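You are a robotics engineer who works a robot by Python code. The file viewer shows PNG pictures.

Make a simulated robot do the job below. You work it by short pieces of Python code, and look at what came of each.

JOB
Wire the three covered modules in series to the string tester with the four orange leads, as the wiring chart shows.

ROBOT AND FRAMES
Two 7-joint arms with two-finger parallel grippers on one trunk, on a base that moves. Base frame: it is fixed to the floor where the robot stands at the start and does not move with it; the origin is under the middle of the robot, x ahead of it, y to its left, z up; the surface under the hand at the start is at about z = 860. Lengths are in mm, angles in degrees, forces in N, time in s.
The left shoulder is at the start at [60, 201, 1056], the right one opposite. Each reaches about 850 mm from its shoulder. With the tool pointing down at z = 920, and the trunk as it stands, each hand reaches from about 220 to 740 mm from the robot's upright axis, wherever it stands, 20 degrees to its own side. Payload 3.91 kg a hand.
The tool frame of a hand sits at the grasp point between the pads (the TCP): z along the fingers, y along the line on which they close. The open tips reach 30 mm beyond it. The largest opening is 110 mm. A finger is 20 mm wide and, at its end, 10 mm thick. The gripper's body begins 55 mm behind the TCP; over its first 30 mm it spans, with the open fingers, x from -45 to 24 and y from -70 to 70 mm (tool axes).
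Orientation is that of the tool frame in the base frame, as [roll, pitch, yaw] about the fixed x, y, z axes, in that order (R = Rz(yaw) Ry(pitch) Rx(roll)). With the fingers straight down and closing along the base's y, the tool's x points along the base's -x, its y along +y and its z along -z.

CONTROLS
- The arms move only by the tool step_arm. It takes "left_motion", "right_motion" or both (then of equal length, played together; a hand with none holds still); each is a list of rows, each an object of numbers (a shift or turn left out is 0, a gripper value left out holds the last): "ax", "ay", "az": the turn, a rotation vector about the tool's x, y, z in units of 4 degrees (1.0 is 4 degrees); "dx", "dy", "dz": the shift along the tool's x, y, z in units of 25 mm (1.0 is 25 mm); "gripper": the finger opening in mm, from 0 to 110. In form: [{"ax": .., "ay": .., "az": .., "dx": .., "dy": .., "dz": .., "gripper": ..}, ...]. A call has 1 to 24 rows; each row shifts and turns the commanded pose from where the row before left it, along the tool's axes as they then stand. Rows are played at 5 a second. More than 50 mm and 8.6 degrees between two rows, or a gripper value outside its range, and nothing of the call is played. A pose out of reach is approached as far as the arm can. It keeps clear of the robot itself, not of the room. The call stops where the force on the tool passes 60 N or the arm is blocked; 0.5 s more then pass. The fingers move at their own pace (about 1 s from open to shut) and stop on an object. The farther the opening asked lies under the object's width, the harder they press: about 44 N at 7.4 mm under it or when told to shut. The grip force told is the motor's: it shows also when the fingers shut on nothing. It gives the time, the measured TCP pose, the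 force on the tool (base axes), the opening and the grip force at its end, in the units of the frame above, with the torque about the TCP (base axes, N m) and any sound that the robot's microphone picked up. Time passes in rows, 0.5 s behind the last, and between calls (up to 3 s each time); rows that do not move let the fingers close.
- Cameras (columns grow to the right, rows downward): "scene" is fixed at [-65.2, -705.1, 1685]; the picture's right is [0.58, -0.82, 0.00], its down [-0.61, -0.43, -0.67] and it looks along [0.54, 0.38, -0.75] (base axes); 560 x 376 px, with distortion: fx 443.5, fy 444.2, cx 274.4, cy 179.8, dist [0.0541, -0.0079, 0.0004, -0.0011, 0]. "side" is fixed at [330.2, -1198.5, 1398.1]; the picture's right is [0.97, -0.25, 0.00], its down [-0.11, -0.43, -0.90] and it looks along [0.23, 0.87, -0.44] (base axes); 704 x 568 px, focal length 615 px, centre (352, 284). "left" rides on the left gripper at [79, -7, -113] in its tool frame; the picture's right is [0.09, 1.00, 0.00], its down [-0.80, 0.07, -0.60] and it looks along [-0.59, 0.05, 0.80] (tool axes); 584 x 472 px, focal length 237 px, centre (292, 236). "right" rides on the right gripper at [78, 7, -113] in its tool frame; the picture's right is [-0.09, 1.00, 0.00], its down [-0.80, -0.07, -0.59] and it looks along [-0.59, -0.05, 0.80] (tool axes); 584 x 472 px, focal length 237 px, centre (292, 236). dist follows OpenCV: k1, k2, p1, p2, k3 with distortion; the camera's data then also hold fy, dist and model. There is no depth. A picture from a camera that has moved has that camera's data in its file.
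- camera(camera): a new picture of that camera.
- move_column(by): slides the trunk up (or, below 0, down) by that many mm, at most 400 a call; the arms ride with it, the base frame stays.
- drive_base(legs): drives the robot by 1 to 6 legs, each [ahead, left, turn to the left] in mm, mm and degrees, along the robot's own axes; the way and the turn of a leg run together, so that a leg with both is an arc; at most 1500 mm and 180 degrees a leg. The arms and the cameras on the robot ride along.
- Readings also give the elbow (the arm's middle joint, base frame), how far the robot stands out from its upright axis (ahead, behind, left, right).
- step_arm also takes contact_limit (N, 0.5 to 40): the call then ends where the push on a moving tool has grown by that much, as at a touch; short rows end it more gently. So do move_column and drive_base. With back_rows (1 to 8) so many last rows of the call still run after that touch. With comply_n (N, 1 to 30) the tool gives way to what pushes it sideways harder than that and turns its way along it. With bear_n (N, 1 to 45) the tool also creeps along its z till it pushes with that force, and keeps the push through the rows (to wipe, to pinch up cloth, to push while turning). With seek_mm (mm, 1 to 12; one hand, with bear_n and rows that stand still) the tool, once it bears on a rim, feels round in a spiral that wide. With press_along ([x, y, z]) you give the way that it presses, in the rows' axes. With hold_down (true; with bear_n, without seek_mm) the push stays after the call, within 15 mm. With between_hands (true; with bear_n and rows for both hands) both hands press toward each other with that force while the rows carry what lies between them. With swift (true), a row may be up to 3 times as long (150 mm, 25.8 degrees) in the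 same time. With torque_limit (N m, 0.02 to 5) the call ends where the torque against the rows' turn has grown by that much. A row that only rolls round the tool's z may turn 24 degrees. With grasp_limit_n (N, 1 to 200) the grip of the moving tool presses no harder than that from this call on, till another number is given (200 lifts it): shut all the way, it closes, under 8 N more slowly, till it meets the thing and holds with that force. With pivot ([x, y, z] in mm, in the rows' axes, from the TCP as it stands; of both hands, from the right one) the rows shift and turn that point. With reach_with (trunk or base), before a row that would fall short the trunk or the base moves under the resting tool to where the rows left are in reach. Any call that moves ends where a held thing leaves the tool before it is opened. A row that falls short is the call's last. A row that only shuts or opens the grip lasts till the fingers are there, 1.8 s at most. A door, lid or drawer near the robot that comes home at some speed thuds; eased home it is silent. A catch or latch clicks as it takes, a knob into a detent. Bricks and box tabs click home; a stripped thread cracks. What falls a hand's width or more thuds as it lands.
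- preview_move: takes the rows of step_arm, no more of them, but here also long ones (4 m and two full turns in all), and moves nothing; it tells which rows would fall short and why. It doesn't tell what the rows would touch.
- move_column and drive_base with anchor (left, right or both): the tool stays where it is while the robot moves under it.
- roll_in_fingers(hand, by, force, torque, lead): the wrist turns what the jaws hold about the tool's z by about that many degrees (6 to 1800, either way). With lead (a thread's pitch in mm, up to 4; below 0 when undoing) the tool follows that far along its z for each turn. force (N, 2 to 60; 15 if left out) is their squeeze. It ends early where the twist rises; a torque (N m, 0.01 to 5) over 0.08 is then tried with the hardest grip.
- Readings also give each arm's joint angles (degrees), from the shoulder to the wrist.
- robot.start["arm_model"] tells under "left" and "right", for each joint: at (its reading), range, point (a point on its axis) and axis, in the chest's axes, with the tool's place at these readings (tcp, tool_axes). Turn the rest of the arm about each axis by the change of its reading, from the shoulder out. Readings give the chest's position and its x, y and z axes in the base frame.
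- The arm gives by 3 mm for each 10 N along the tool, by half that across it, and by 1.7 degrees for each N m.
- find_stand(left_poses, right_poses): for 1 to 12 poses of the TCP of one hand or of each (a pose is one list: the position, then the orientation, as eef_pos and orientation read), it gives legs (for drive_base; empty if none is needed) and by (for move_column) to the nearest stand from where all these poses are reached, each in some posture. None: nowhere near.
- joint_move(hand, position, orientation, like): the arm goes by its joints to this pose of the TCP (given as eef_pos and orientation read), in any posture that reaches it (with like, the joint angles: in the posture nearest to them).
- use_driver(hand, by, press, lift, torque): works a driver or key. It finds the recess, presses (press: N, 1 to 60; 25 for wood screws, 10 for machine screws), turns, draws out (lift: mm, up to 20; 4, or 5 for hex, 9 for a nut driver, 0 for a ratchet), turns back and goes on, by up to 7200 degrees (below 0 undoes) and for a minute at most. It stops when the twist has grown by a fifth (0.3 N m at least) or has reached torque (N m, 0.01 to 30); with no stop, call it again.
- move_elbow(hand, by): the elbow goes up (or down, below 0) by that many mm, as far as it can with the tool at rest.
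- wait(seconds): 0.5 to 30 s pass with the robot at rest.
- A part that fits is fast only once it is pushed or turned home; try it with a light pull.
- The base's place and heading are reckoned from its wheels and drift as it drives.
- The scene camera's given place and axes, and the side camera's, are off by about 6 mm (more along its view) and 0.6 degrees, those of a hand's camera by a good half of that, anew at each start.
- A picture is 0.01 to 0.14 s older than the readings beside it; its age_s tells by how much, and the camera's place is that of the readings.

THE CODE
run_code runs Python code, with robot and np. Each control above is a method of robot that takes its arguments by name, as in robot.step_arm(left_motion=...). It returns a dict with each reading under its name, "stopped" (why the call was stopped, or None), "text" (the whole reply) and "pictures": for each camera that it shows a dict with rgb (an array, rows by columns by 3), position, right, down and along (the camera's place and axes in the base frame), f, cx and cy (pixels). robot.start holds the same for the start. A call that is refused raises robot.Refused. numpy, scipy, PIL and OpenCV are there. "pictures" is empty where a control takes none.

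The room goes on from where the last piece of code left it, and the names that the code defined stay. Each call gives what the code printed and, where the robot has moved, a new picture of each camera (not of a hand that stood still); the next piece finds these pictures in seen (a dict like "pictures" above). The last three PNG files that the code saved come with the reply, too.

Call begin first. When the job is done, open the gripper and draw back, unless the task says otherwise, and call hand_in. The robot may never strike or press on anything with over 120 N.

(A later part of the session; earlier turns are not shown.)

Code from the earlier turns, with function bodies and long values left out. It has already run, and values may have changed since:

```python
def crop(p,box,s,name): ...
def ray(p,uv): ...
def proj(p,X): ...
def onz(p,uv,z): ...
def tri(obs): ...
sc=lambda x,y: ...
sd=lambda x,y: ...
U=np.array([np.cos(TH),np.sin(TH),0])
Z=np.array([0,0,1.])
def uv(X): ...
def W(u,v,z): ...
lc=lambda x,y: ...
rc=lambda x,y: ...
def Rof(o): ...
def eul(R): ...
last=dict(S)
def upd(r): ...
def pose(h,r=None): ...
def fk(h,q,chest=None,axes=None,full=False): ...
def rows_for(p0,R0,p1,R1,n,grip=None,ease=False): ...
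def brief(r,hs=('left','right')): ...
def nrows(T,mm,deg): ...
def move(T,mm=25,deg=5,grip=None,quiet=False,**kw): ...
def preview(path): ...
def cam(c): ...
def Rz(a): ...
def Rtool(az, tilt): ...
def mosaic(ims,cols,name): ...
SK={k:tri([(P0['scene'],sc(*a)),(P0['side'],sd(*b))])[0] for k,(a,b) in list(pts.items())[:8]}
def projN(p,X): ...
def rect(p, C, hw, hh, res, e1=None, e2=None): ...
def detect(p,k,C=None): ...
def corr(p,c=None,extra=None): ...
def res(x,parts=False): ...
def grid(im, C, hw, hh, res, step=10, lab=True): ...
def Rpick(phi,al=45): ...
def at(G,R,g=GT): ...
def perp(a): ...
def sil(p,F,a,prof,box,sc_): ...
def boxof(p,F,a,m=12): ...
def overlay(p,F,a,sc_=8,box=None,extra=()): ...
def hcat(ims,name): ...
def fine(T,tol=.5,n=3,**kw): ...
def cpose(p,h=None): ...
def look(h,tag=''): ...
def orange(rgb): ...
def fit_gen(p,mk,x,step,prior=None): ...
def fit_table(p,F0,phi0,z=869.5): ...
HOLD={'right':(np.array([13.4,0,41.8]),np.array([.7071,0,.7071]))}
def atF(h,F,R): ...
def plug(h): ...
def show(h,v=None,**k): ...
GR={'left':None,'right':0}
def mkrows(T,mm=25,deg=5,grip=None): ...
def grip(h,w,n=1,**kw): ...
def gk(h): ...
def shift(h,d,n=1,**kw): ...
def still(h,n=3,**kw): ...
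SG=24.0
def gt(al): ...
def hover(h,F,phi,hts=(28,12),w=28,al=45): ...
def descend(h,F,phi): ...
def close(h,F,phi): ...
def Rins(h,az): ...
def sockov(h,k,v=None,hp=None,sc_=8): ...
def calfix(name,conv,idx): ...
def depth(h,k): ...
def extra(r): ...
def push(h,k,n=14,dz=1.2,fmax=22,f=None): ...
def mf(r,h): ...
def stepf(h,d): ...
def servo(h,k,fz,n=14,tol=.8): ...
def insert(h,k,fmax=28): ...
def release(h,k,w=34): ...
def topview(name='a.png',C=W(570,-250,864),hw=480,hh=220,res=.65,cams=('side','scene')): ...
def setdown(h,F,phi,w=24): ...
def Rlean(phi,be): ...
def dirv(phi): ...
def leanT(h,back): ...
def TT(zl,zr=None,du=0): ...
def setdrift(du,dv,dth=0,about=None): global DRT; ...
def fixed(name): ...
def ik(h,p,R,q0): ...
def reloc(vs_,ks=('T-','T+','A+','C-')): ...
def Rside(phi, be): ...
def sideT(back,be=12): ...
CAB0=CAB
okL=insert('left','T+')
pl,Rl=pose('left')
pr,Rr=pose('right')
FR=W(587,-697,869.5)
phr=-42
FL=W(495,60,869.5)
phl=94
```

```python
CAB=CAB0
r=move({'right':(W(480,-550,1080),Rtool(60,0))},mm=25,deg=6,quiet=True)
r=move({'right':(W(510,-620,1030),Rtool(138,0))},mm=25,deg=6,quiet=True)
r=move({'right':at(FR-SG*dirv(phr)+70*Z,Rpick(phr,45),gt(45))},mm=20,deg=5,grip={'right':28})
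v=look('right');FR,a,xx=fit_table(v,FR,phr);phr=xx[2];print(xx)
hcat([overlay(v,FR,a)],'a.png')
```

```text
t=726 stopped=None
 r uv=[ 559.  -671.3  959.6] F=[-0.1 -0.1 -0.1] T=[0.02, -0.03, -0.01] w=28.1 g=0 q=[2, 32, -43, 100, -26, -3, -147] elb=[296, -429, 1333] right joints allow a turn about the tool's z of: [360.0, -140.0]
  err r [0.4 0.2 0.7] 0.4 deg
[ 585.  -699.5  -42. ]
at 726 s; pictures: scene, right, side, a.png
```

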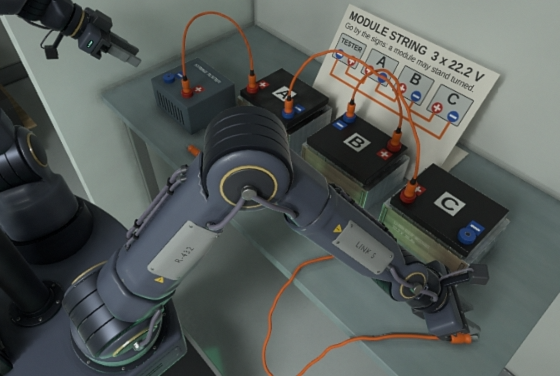

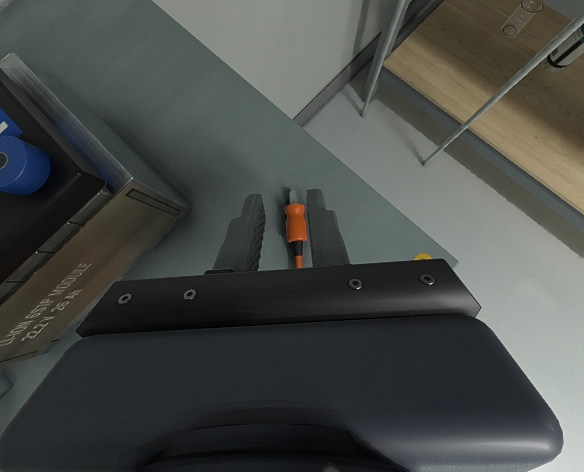

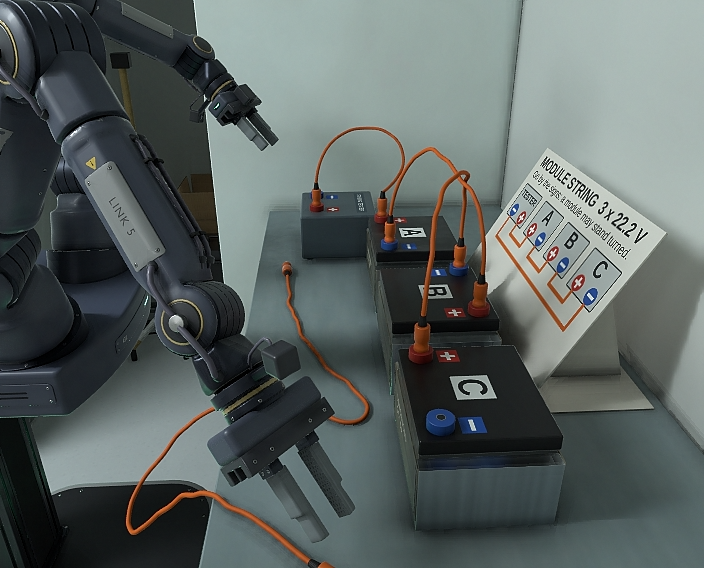

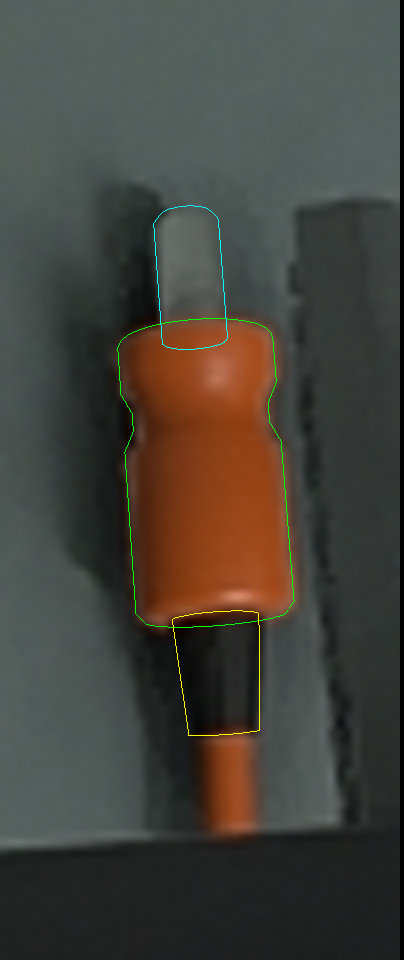

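```python
FR,phr,i1=hover('right',FR,phr,hts=(40,26,12),w=28,al=45)
FR,phr,i2=descend('right',FR,phr)
brief(last,['right'])
hcat([i1,i2],'a.png')
```

```text
hover 40 [ 584.3 -699.6  -41.8]
 hover 26 [ 585.  -699.3  -41.6]
 hover 12 [ 585.2 -698.7  -41.6]
t=728 stopped=None
 r uv=[ 556.  -673.8  900.4] F=[-0.1 -0.6 -1. ] T=[-0.01, 0.02, 0.02] w=28.1 g=0 q=[6, 41, -44, 101, -25, -13, -145] elb=[339, -433, 1299] right joints allow a turn about the tool's z of: [360.0, -130.0]
 stop None F [-0.   0.1 -0.2]
[ 585.1 -699.8  -42.4] G tool [-3.3  0.8 24.4] want [-3.7  0.  23.7] a [0.705, 0.013, 0.709] corner [ 567.3 -682.4  860.8]
t=730 stopped=None
 r uv=[ 556.7 -673.   889. ] F=[-0.   0.1 -0.2] T=[-0.02, 0.01, 0.05] w=28.1 g=0 q=[6, 43, -44, 100, -24, -14, -144] elb=[349, -429, 1292] right joints allow a turn about the tool's z of: [360.0, -130.0]
at 730 s; pictures: scene, right, side, a.png
```

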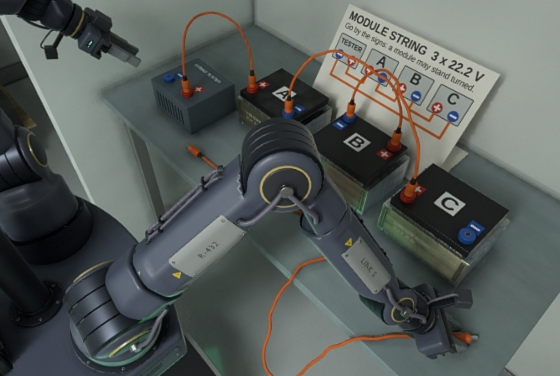

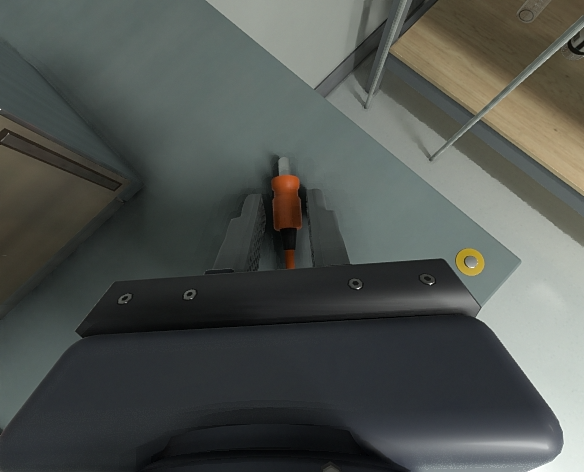

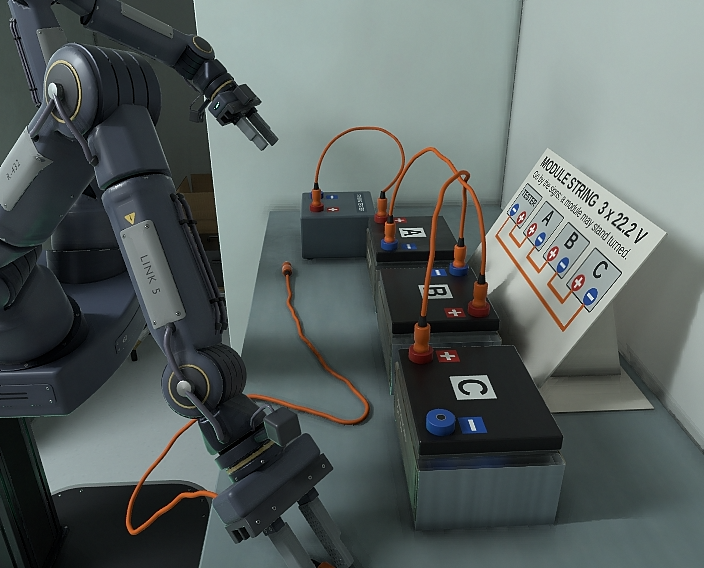

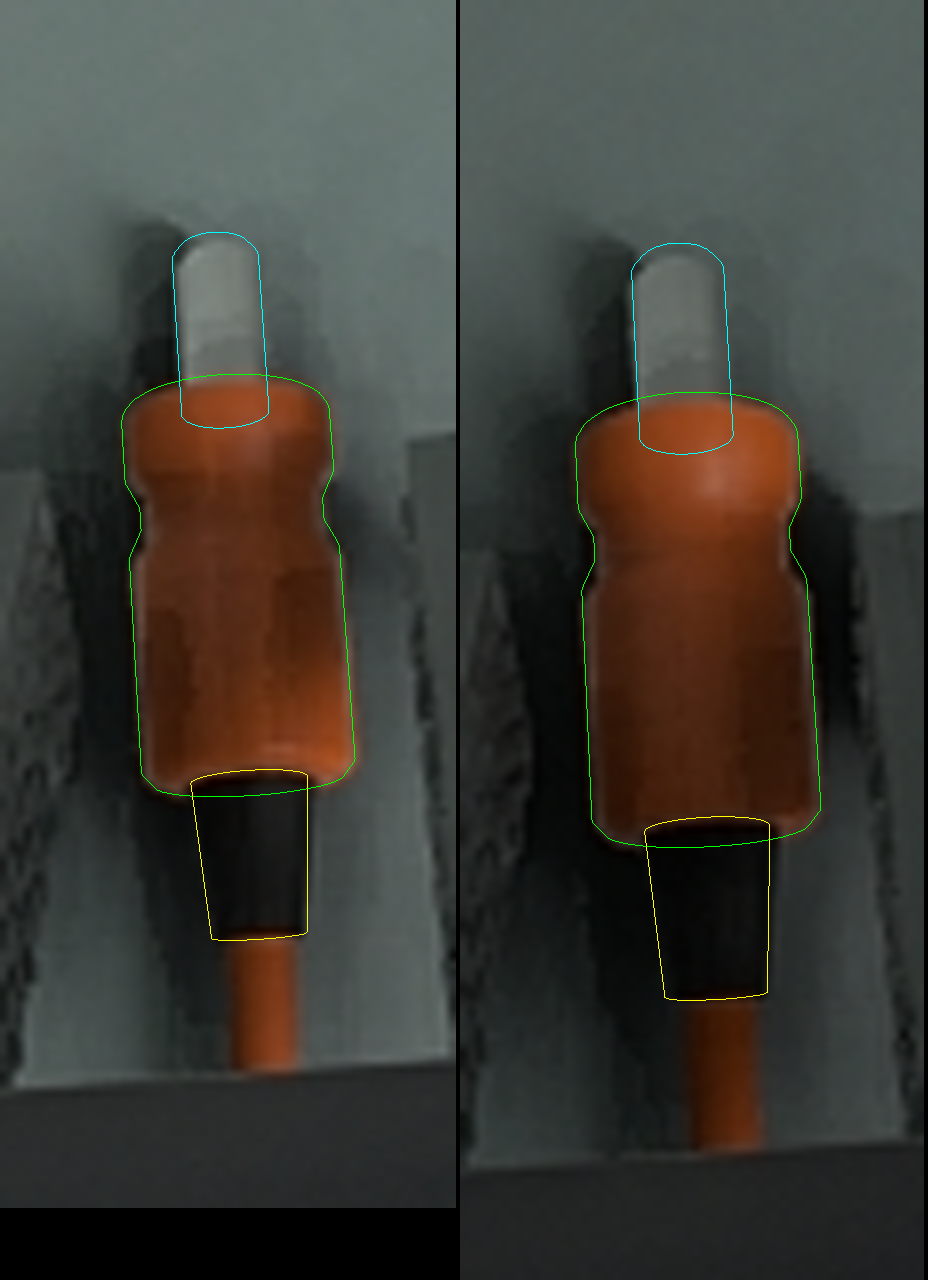

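```python
ims=close('right',FR,phr)
hcat(ims,'a.png')
print(HOLD['right'],GR)
path=[{'left':(W(450,110,1100),Rtool(-40,10))},{'left':(W(470,50,1040),Rtool(-86,-15))},{'left':at(FL-SG*dirv(phl)+70*Z,Rpick(phl,45),gt(45))},{'left':at(FL-SG*dirv(phl),Rpick(phl,45),gt(45))}]
r=preview(path)
```

```text
grip 17.4 44.3 [0.5 0.4 1.7]
 F tool [13.6  1.  41.6] [13.3 -0.2 42.1] [0.711, 0.004, 0.703]
 lift 17.4 43.9
 lift 17.4 43.9
(array([13.4, -0.2, 41.8]), array([0.7, 0. , 0.7])) {'left': 34, 'right': 0}
every row is in reach
at 734 s; pictures: scene, right, side, a.png
```

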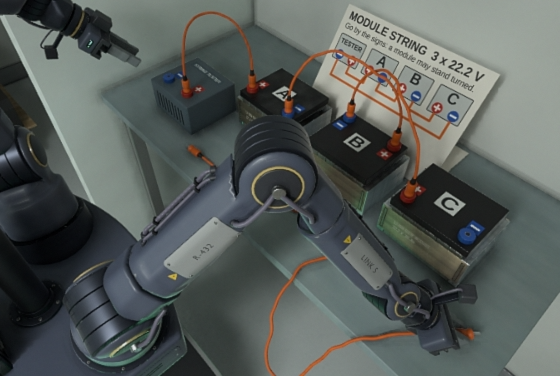

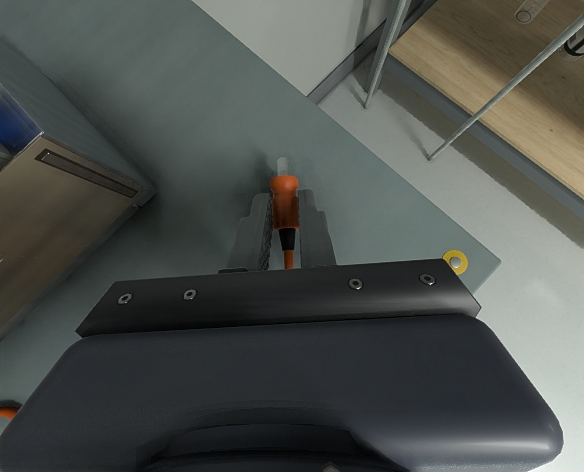

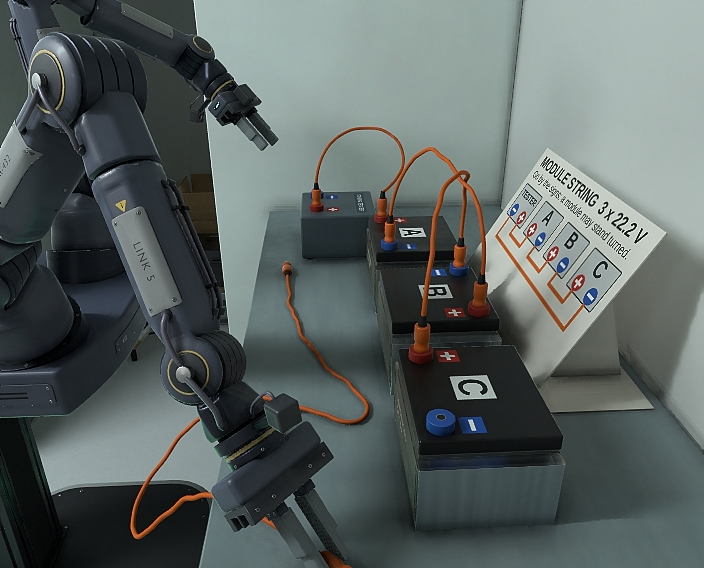

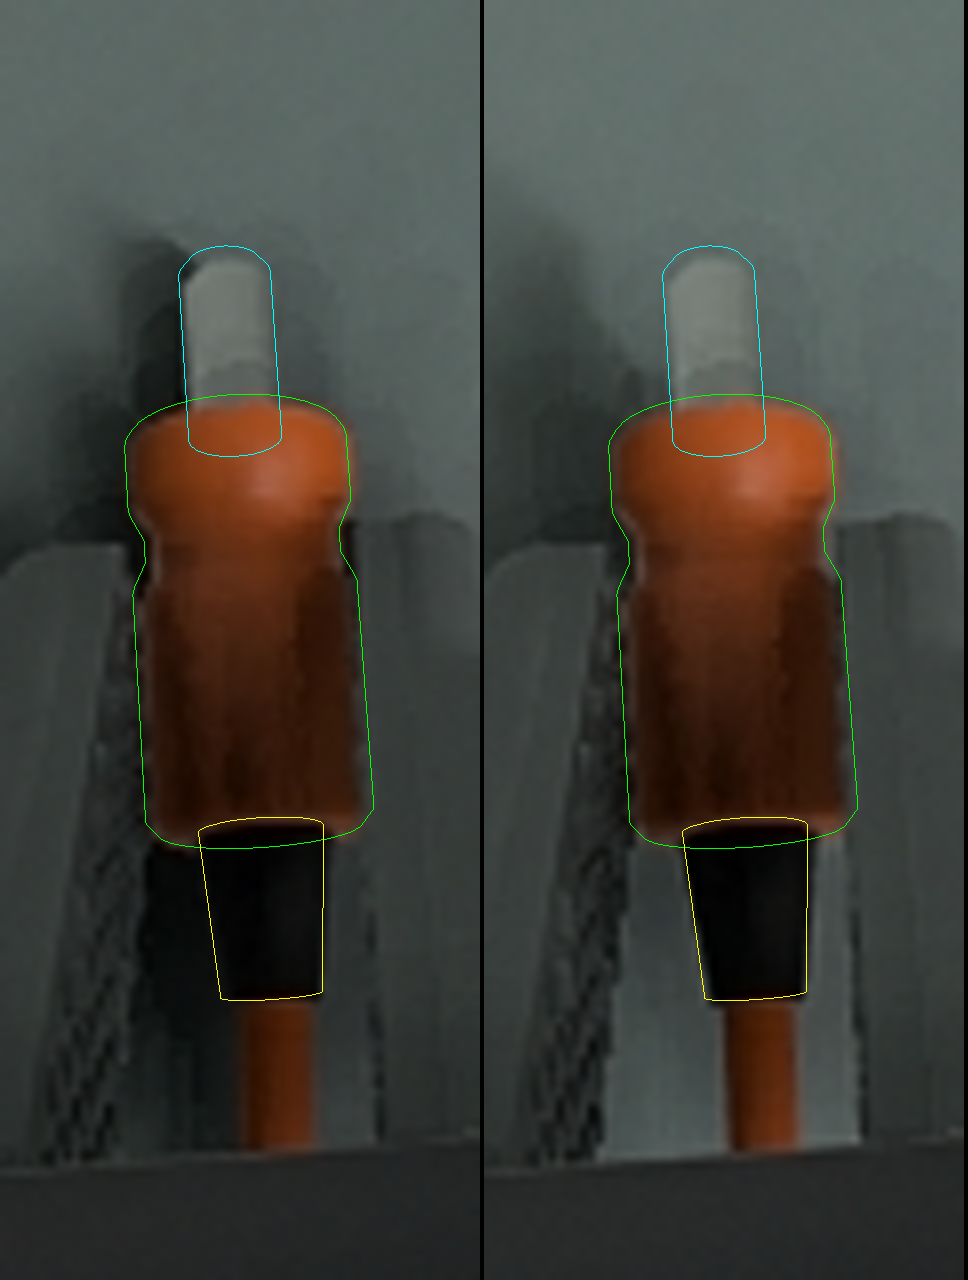

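```python
HOLD['right'][0][1]=0.2
r=move(path[0],mm=20,deg=5,quiet=True,grip={'left':28})
r=move(path[1],mm=20,deg=5,quiet=True)
r=move(path[2],mm=15,deg=4)
brief(last,['right'])
v=look('left');FL,a,xx=fit_table(v,FL,phl);phl=xx[2];print(xx)
hcat([overlay(v,FL,a)],'a.png')
```

```text
t=741 stopped=None
 l uv=[498.2  21.1 958. ] F=[ 0.7 -0.5 -0.4] T=[0.02, -0.01, -0.02] w=28.4 g=0 q=[114, -69, 120, 96, -6, 65, -65] elb=[249, -146, 1282] left joints allow a turn about the tool's z of: [120.0, -250.0]
  err l [ 0.5 -0.9 -0.9] 0.4 deg
t=741 stopped=None
 r uv=[ 557.7 -673.1  905.1] F=[ 0.  -0.7  0.2] T=[-0.01, -0.02, 0.03] w=17.4 g=44 q=[6, 40, -44, 101, -26, -11, -144] elb=[332, -430, 1304] left joints allow a turn about the tool's z of: [120.0, -250.0]
[497.   60.7  93.8]
at 741 s; pictures: scene, left, side, a.png
```

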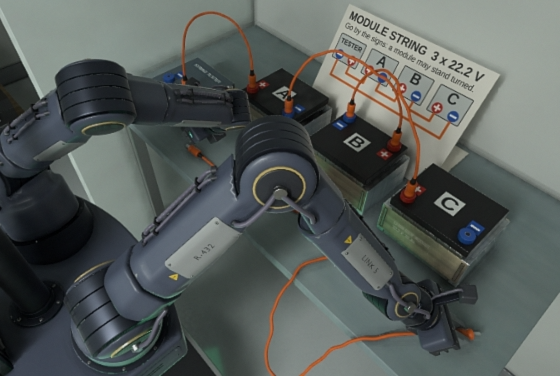

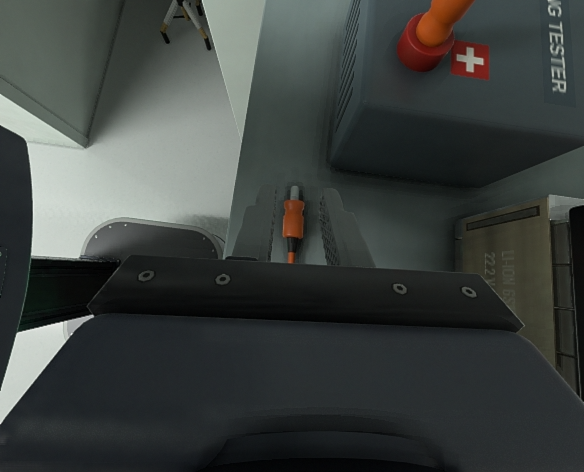

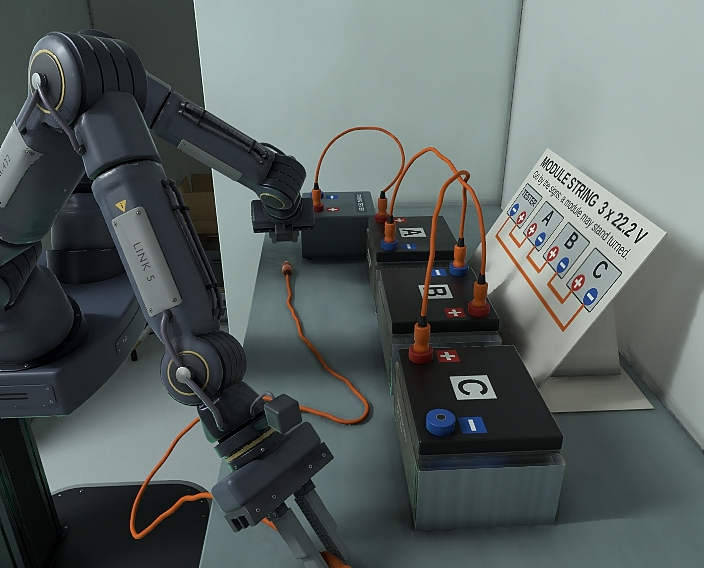

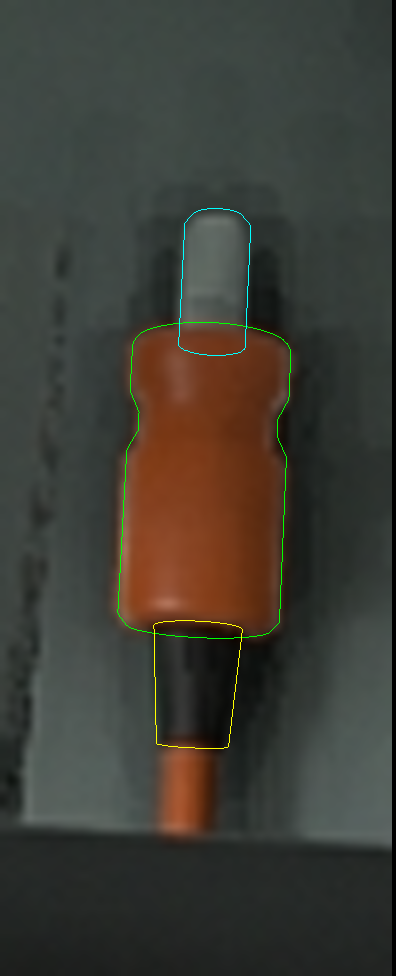

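```python
FL,phl,i1=hover('left',FL,phl,hts=(40,26,12),w=28,al=45)
FL,phl,i2=descend('left',FL,phl)
brief(last,['left','right'])
hcat([i1,i2],'a.png')
```

```text
hover 40 [497.1  61.5  93.6]
 hover 26 [497.   61.3  93.4]
 hover 12 [498.   61.4  93.3]
t=744 stopped=None
 l uv=[500.   23.1 901.6] F=[ 0.5  0.2 -0.5] T=[0.01, 0.02, 0.01] w=28.4 g=0 q=[118, -75, 124, 96, -3, 58, -63] elb=[269, -161, 1249] left joints allow a turn about the tool's z of: [130.0, -240.0]
 stop None F [-0.3  0.1  0. ]
[497.5  62.   93.5] G tool [-3.3 -0.2 23.4] want [-3.7  0.  23.7] a [0.703, -0.006, 0.711] corner [499.1  38.  860.1]
t=746 stopped=None
 l uv=[499.8  23.7 888.3] F=[-0.3  0.1  0. ] T=[-0.02, -0.02, -0.01] w=28.4 g=0 q=[118, -77, 124, 96, -3, 58, -62] elb=[277, -165, 1238]
 r uv=[ 557.8 -673.3  905. ] F=[-0.7  0.5 -0.9] T=[0.03, 0.02, 0.01] w=17.4 g=44 q=[6, 40, -44, 101, -26, -11, -144] elb=[332, -430, 1304] left joints allow a turn about the tool's z of: [130.0, -240.0]
at 746 s; pictures: scene, left, side, a.png
```

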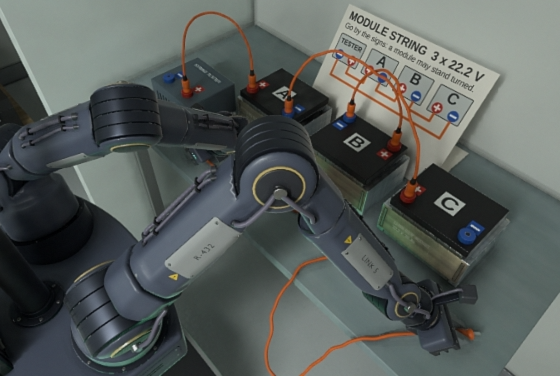

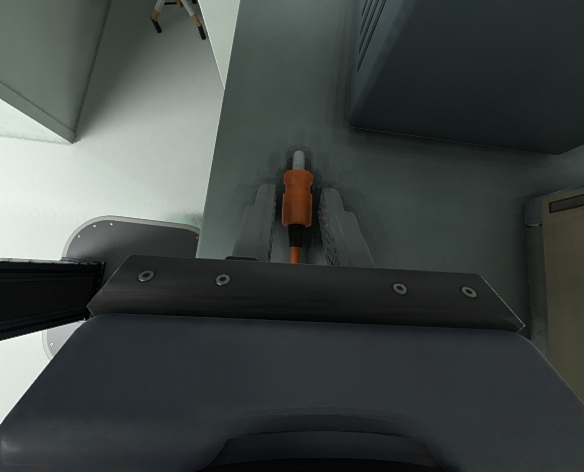

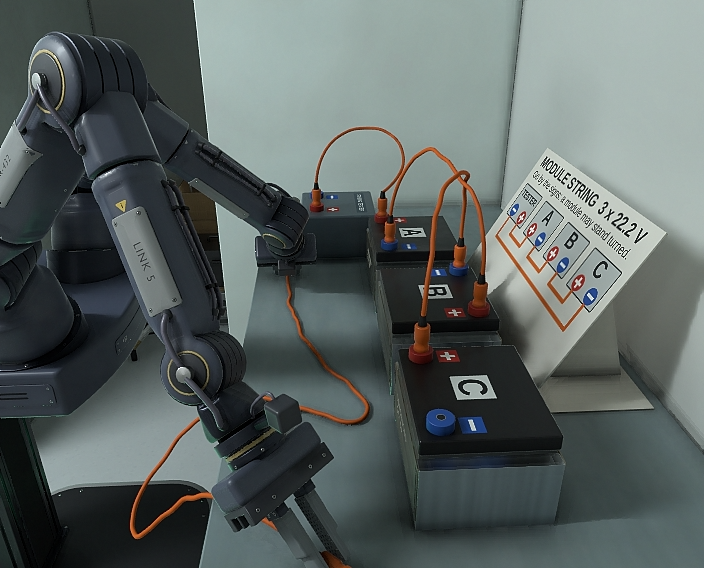

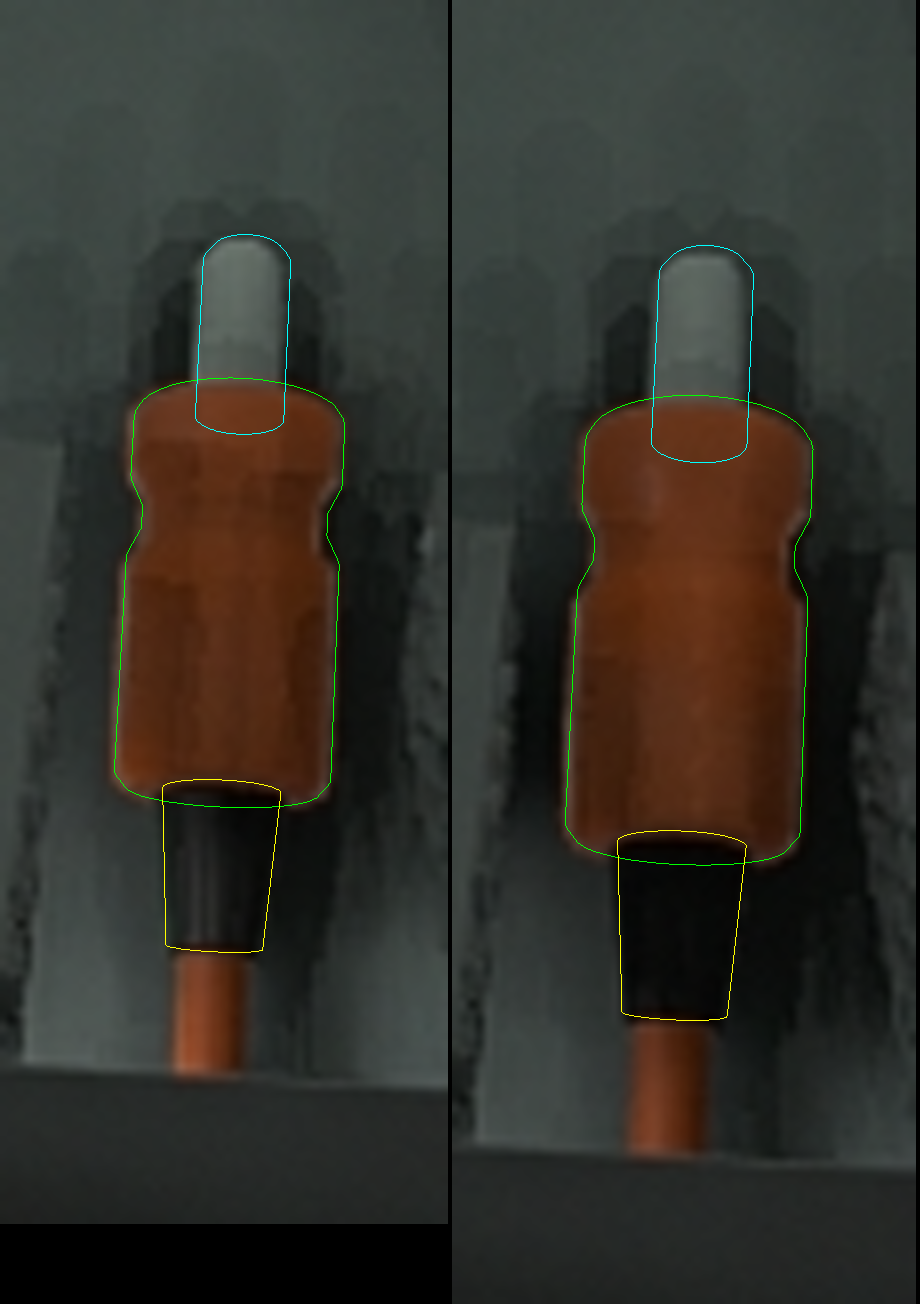

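```python
ims=close('left',FL,phl)
print(HOLD['left'],GR)
pl,Rl=pose('left');pr,Rr=pose('right')
T={'left':atF('left',W(490,60,1030),Rl),'right':atF('right',W(590,-720,1030),Rr)}
r=preview([T])
if 'short' not in r['text']:
    r=move(T,mm=10,deg=4,contact_limit=6)
hcat(ims+[show('left'),show('right')],'a.png')
```

```text
grip 17.2 43.7 [1.  0.1 1.9]
 F tool [13.4 -0.3 40.7] [13.5  0.1 40.4] [0.702, -0.005, 0.712]
 lift 17.2 43.8
 lift 17.2 44.0
(array([13.5,  0.1, 40.6]), array([0.7, 0. , 0.7])) {'left': 0, 'right': 0}
every row is in reach
t=756 stopped=None
 l uv=[ 492.4   22.  1048.2] F=[ 0.4  0.3 -0.6] T=[0.02, 0.03, 0.01] w=17.2 g=44 q=[109, -60, 115, 93, -11, 76, -70] elb=[214, -120, 1318]
 r uv=[ 559.9 -693.3 1050.3] F=[0.1 0.1 0.1] T=[-0.04, -0.01, -0.01] w=17.4 g=44 q=[9, 19, -30, 93, -28, 15, -154] elb=[226, -447, 1362] left joints allow a turn about the tool's z of: [120.0, -270.0] right joints allow a turn about the tool's z of: [360.0, -40.0]
  err l [ 0.3  0.3 -0.7] 0.1 deg
  err r [-1.1  0.8 -0.1] 0.0 deg
at 757 s; pictures: scene, right, left, side, a.png
```

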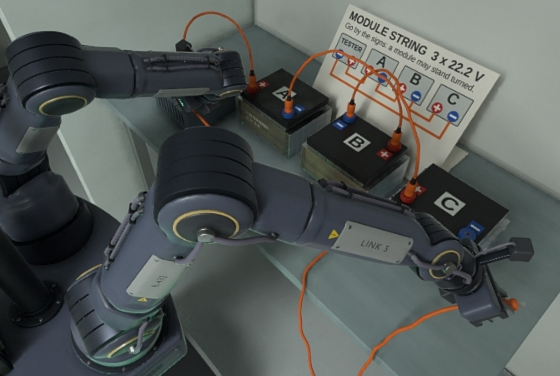

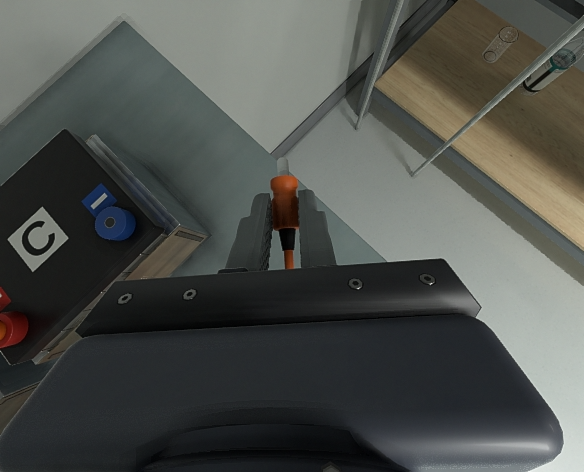

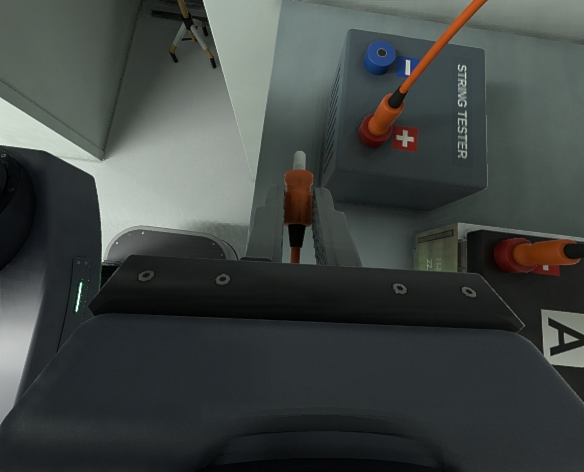

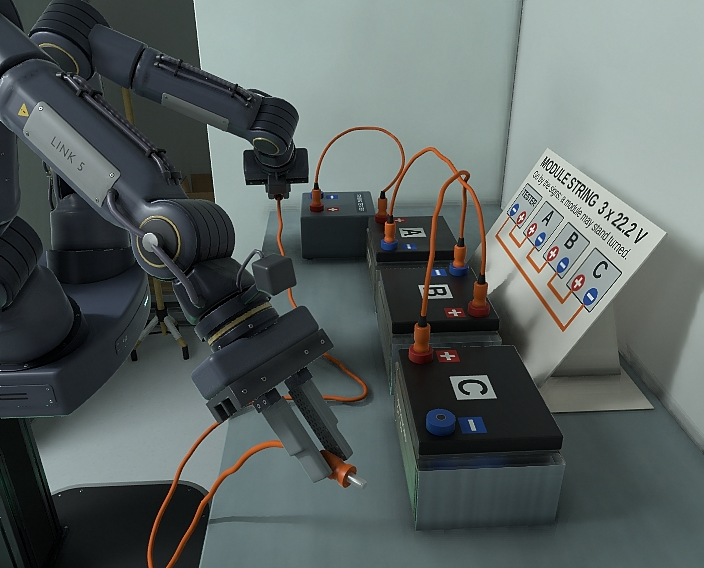

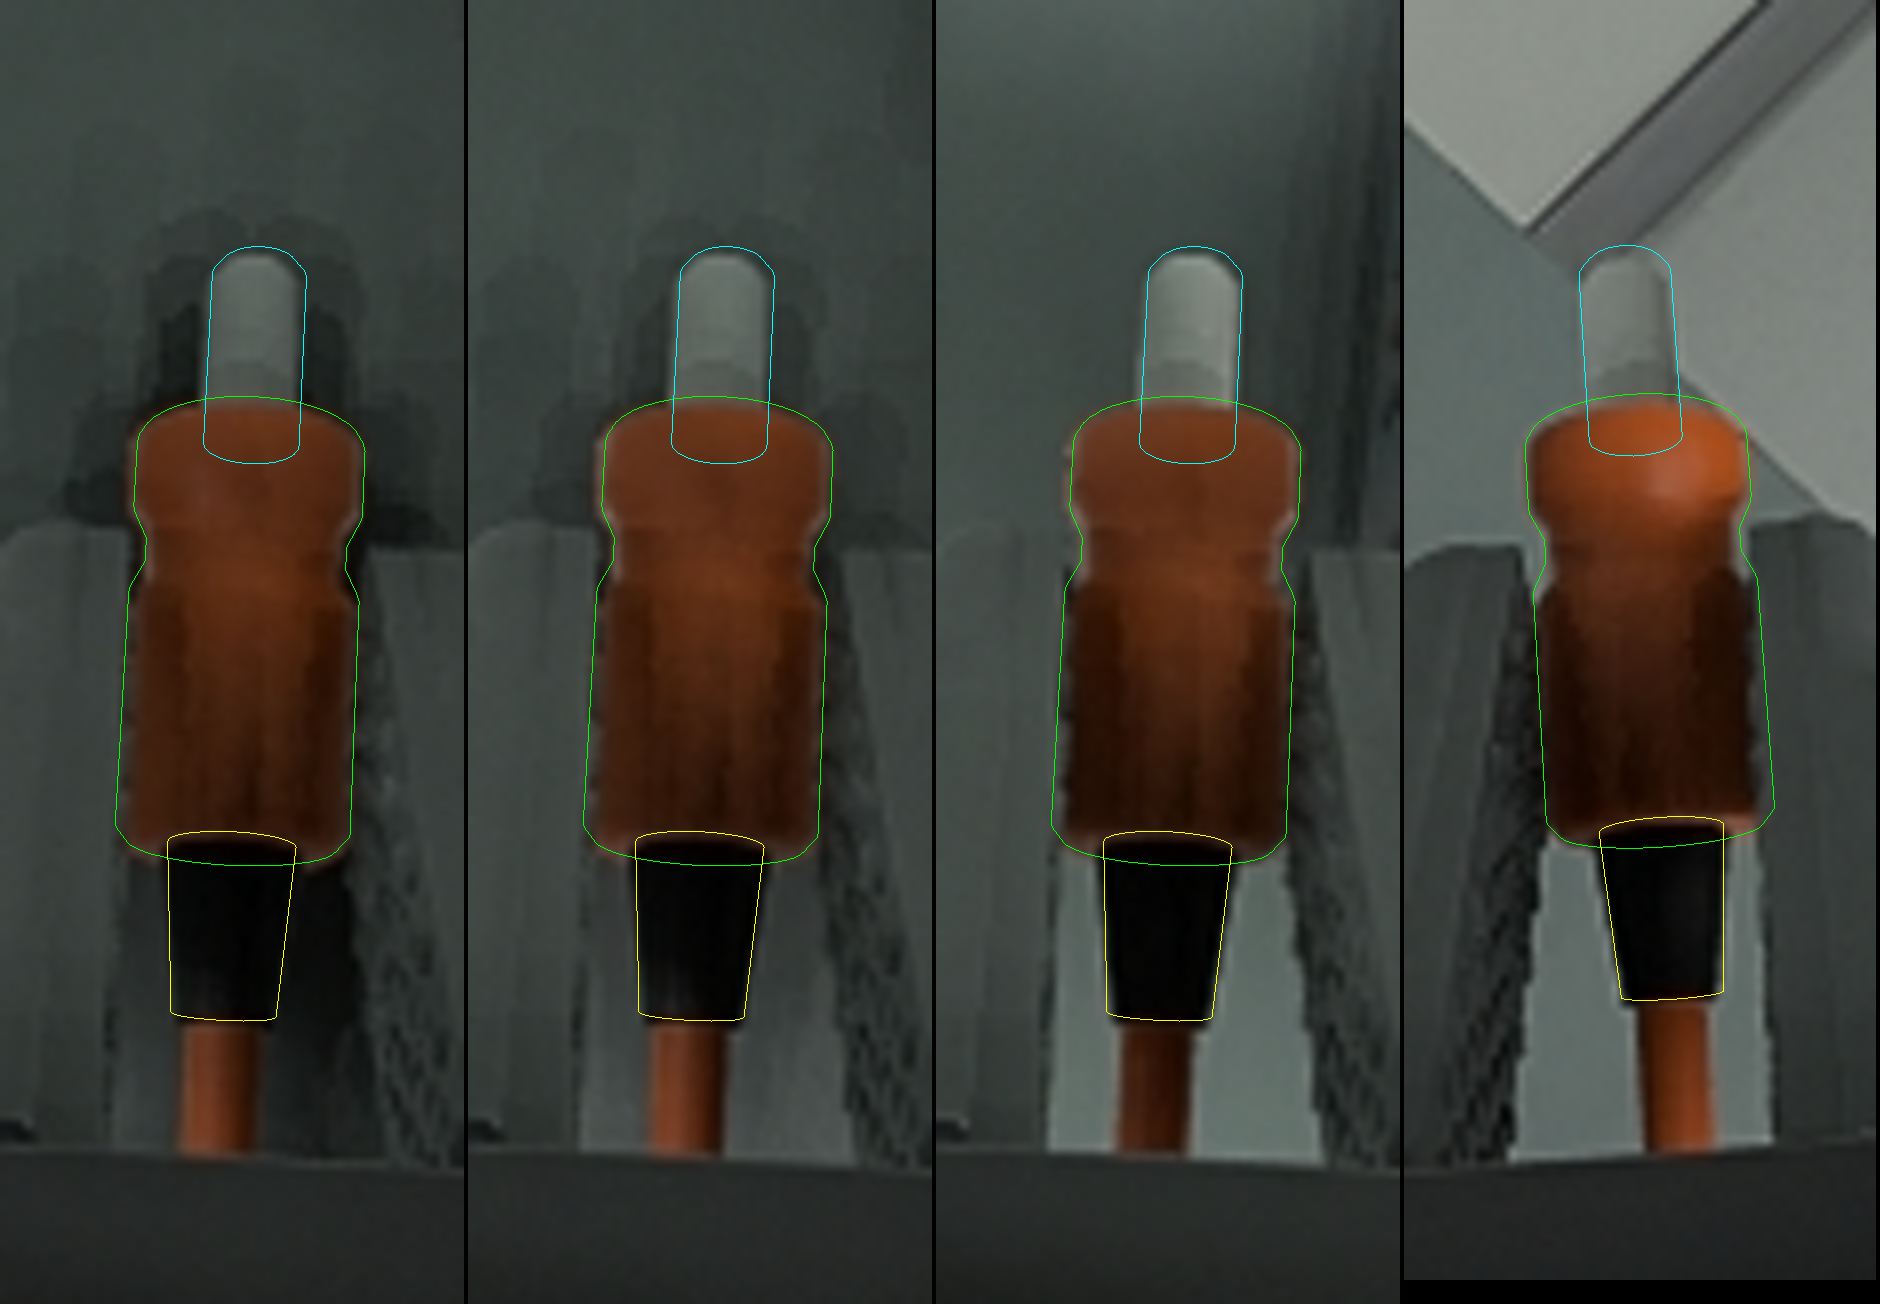

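```python
HOLD['left'][0][1]=-0.2
P=[{'left':atF('left',W(470,100,1110),Rtool(-88,-10)),'right':atF('right',W(580,-720,1110),Rtool(138,-10))},
   {'left':atF('left',W(465,220,1180),Rtool(-80,5)),'right':atF('right',W(570,-770,1180),Rtool(100,5))}]
r=preview(P)
if 'short' not in r['text']:
    for T in P:
        r=move(T,mm=10,deg=3,contact_limit=6)
        if r['stopped']: break
```

```text
right hand would fall short: row 2 (row 2: joint 4 at its end (1 is at the shoulder); short by 67.0 mm and 29.0 degrees; no clear posture reaches the last pose from here; it does with the base 141.0 mm ahead and -141.0 to the left; with reach_with the robot looks for a place from which the rows are in reach)
at 757 s; pictures: scene, side
```

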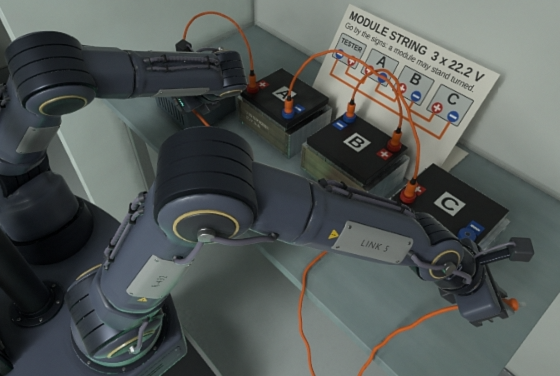

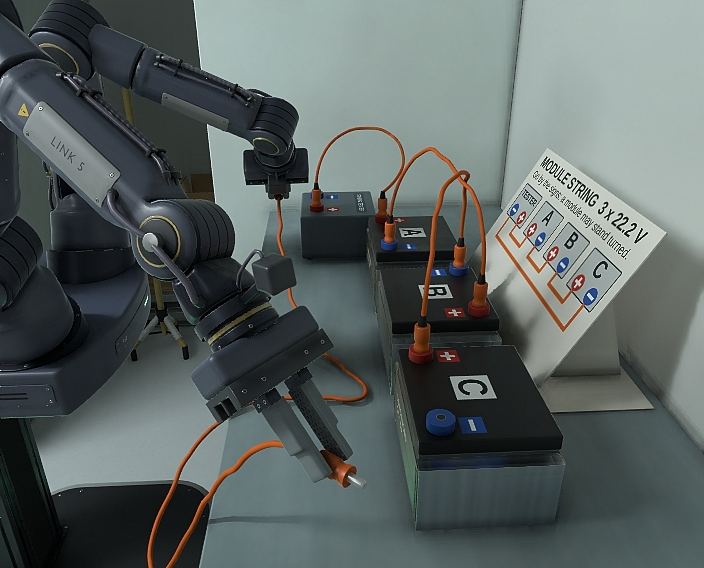

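```python
P=[{'left':atF('left',W(470,100,1110),Rtool(-88,-10)),'right':atF('right',W(570,-720,1110),Rtool(130,-30))},
   {'left':atF('left',W(465,230,1180),Rtool(-80,0)),'right':atF('right',W(555,-730,1180),Rtool(115,-25))}]
r=preview(P)
if 'short' not in r['text']:
    for T in P:
        r=move(T,mm=10,deg=3,contact_limit=6)
        if r['stopped']: break
```

```text
every row is in reach
t=762 stopped=None
 l uv=[ 470.7   81.8 1149.2] F=[ 0.2  0.2 -0.7] T=[-0.01, -0.01, 0.01] w=17.2 g=44 q=[106, -26, 107, 92, -6, 81, -85] elb=[160, 54, 1402]
 r uv=[ 549.9 -693.3 1139.1] F=[-0.1 -0.4 -1. ] T=[-0.03, 0.0, 0.03] w=17.4 g=45 q=[9, 18, -26, 71, -20, 53, -158] elb=[220, -449, 1362] left joints allow a turn about the tool's z of: [100.0, -310.0] right joints allow a turn about the tool's z of: [360.0, -20.0]
  err l [-0.2  2.2  1.6] 0.1 deg
  err r [ 0.7  1.7 -0.4] 0.4 deg
t=769 stopped=None
 l uv=[ 465.9  216.6 1218.9] F=[-0.1  0.1  0.1] T=[-0.01, 0.01, -0.01] w=17.2 g=44 q=[122, -16, 102, 76, -4, 94, -98] elb=[169, 117, 1400]
 r uv=[ 540.9 -704.6 1212.8] F=[-0.6 -0.3 -0.6] T=[-0.02, -0.01, 0.02] w=17.4 g=44 q=[9, 23, -27, 50, -19, 77, -149] elb=[251, -446, 1352] left joints allow a turn about the tool's z of: [80.0, -300.0] right joints allow a turn about the tool's z of: [340.0, -20.0]
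  err l [-1.7 -0.2 -1.7] 0.3 deg
  err r [-1.6 -1.8  0.6] 0.3 deg
at 769 s; pictures: scene, right, left, side
```

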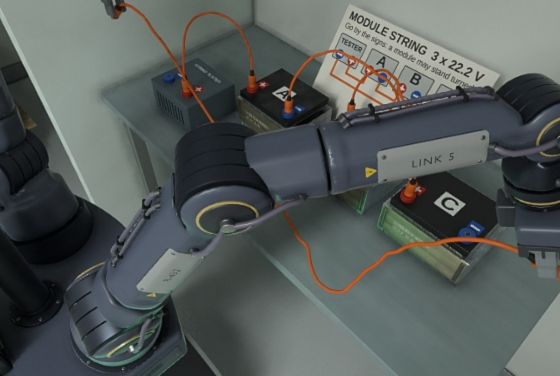

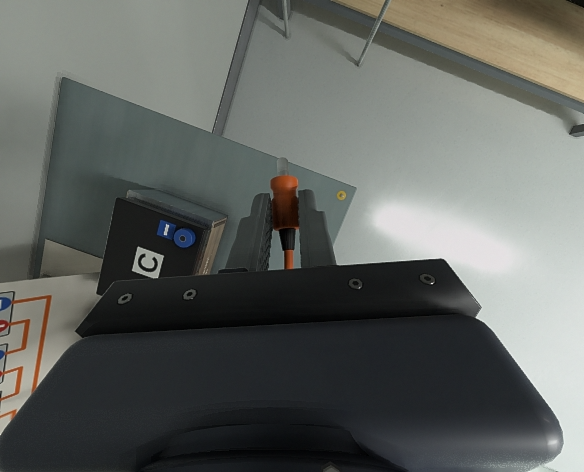

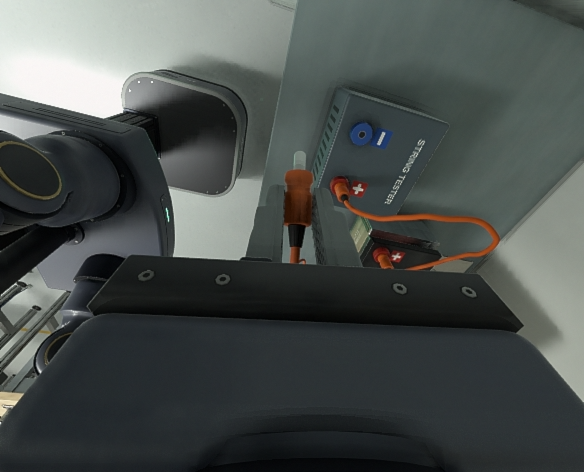

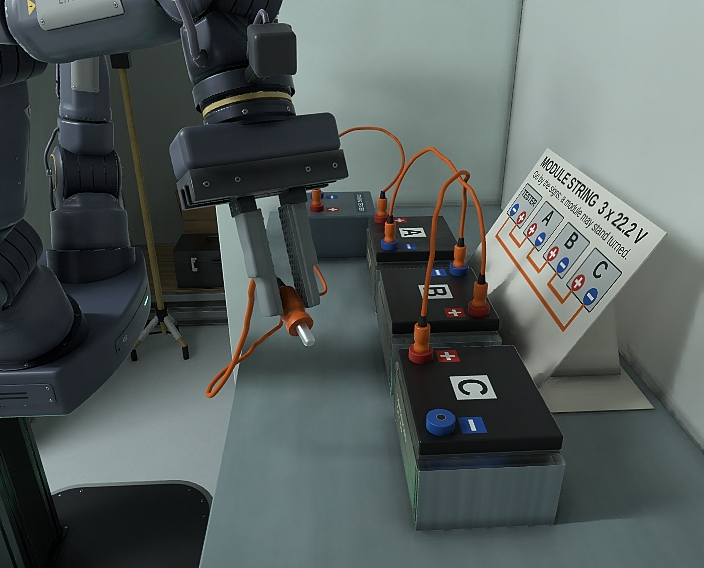

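```python
s1=fixed('scene');s2=fixed('side')
print(uv(tri([s1,s2],[(333,291),(210,396)])[0]) if False else tri([(s1,(333,291)),(s2,(210,396))]))
```

```text
(array([ 325.1, -568.8,  951.2]), array([0.4, 0.4]))
at 769 s; pictures: none, as the robot has not moved
```

```python
P=[{'left':atF('left',W(480,240,1180),Rtool(-62,15)),'right':atF('right',W(560,-700,1180),Rtool(70,-5))},
   {'left':atF('left',W(500,245,1180),Rtool(-42,32)),'right':atF('right',W(600,-690,1180),Rtool(25,22))},
   {'left':atF('left',W(525,245,1170),Rins('left',-20)),'right':atF('right',W(665,-670,1170),Rins('right',-10))}]
r=preview(P)
if 'short' not in r['text']:
    for T in P:
        r=move(T,mm=10,deg=3,contact_limit=6)
        if r['stopped']: break
```

```text
left hand would fall short: row 1, 2 (row 1: joint 1 at its end (1 is at the shoulder); short by 5.0 mm and 3.0 degrees; another posture of the arm reaches the last pose; with reach_with the robot looks for a place from which the rows are in reach)
right hand would fall short: row 1, 2, 3 (row 1: joint 4, 6 at its end (1 is at the shoulder); short by 11.0 mm and 16.0 degrees; another posture of the arm reaches the last pose; with reach_with the robot looks for a place from which the rows are in reach)
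at 769 s; pictures: scene, side
```

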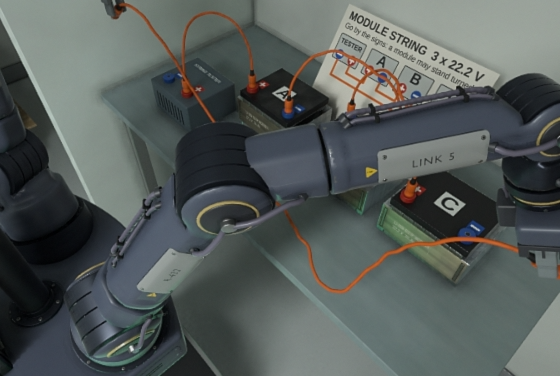

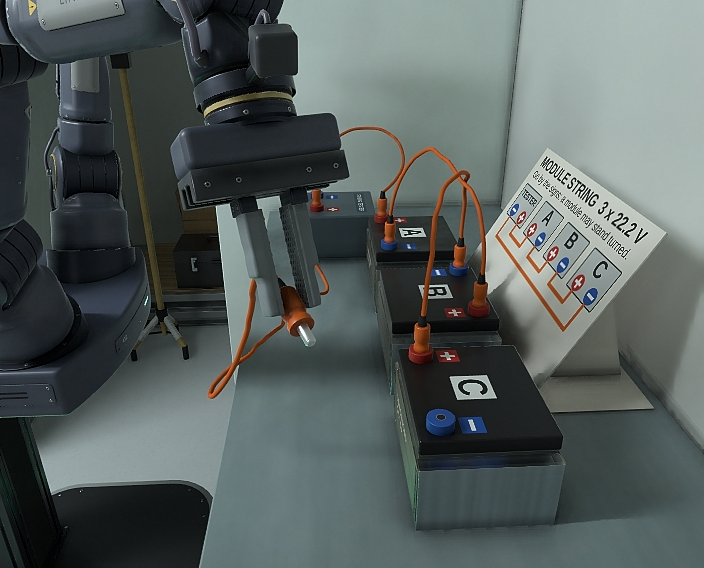

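```python
print([(j['at'],j['range']) for j in robot.start['arm_model']['left']['joints']] if 'joints' in robot.start['arm_model']['left'] else robot.start['arm_model']['left'])
for F,az in ((W(640,-660,1170),-30),(W(640,-660,1150),-15),(W(660,-640,1130),-10)):
    print('R',uv(F),az);preview([{'right':atF('right',F,Rins('right',az))}])
for F,az in ((W(520,240,1170),-20),(W(520,240,1170),0),(W(520,220,1140),-10)):
    print('L',uv(F),az);preview([{'left':atF('left',F,Rins('left',az))}])
```

```text
{'at': [-30.81, 24.49, 0.99, 78.13, -17.39, 88.32, 33.93], 'range': [[-129.0, 129.0], [-84.0, 118.0], [-147.0, 147.0], [2.0, 152.0], [-164.0, 164.0], [-115.0, 115.0], [-172.0, 172.0]], 'point': [[58.6, 146.6, -150.9], [58.4, 201.8, 0.2], [94.3, 213.3, 94.4], [178.2, 240.0, 314.0], [261.0, 184.3, 311.2], [437.0, 65.9, 305.4], [437.2, 65.9, 235.4]], 'axis': [[-0.0014, 0.3433, 0.9392], [0.5127, 0.8066, -0.294], [-0.3545, -0.113, -0.9282], [0.5261, 0.7965, -0.2979], [-0.8294, 0.558, 0.0273], [0.5582, 0.8297, 0.0008], [-0.0021, 0.0005, 1.0]], 'slides': [False, False, False, False, False, False, False], 'tcp': [437.4, 65.8, 100.4], 'tool_axes': [[-1.0, 0.0001, -0.0021], [0.0001, 1.0, -0.0004], [0.0021, -0.0005, -1.0]]}
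R [ 640. -660. 1170.] -30
every row is in reach
R [ 640. -660. 1150.] -15
every row is in reach
R [ 660. -640. 1130.] -10
every row is in reach
L [ 520.  240. 1170.] -20
every row is in reach
L [ 520.  240. 1170.] 0
every row is in reach
L [ 520.  220. 1140.] -10
every row is in reach
at 769 s; pictures: scene, side
```

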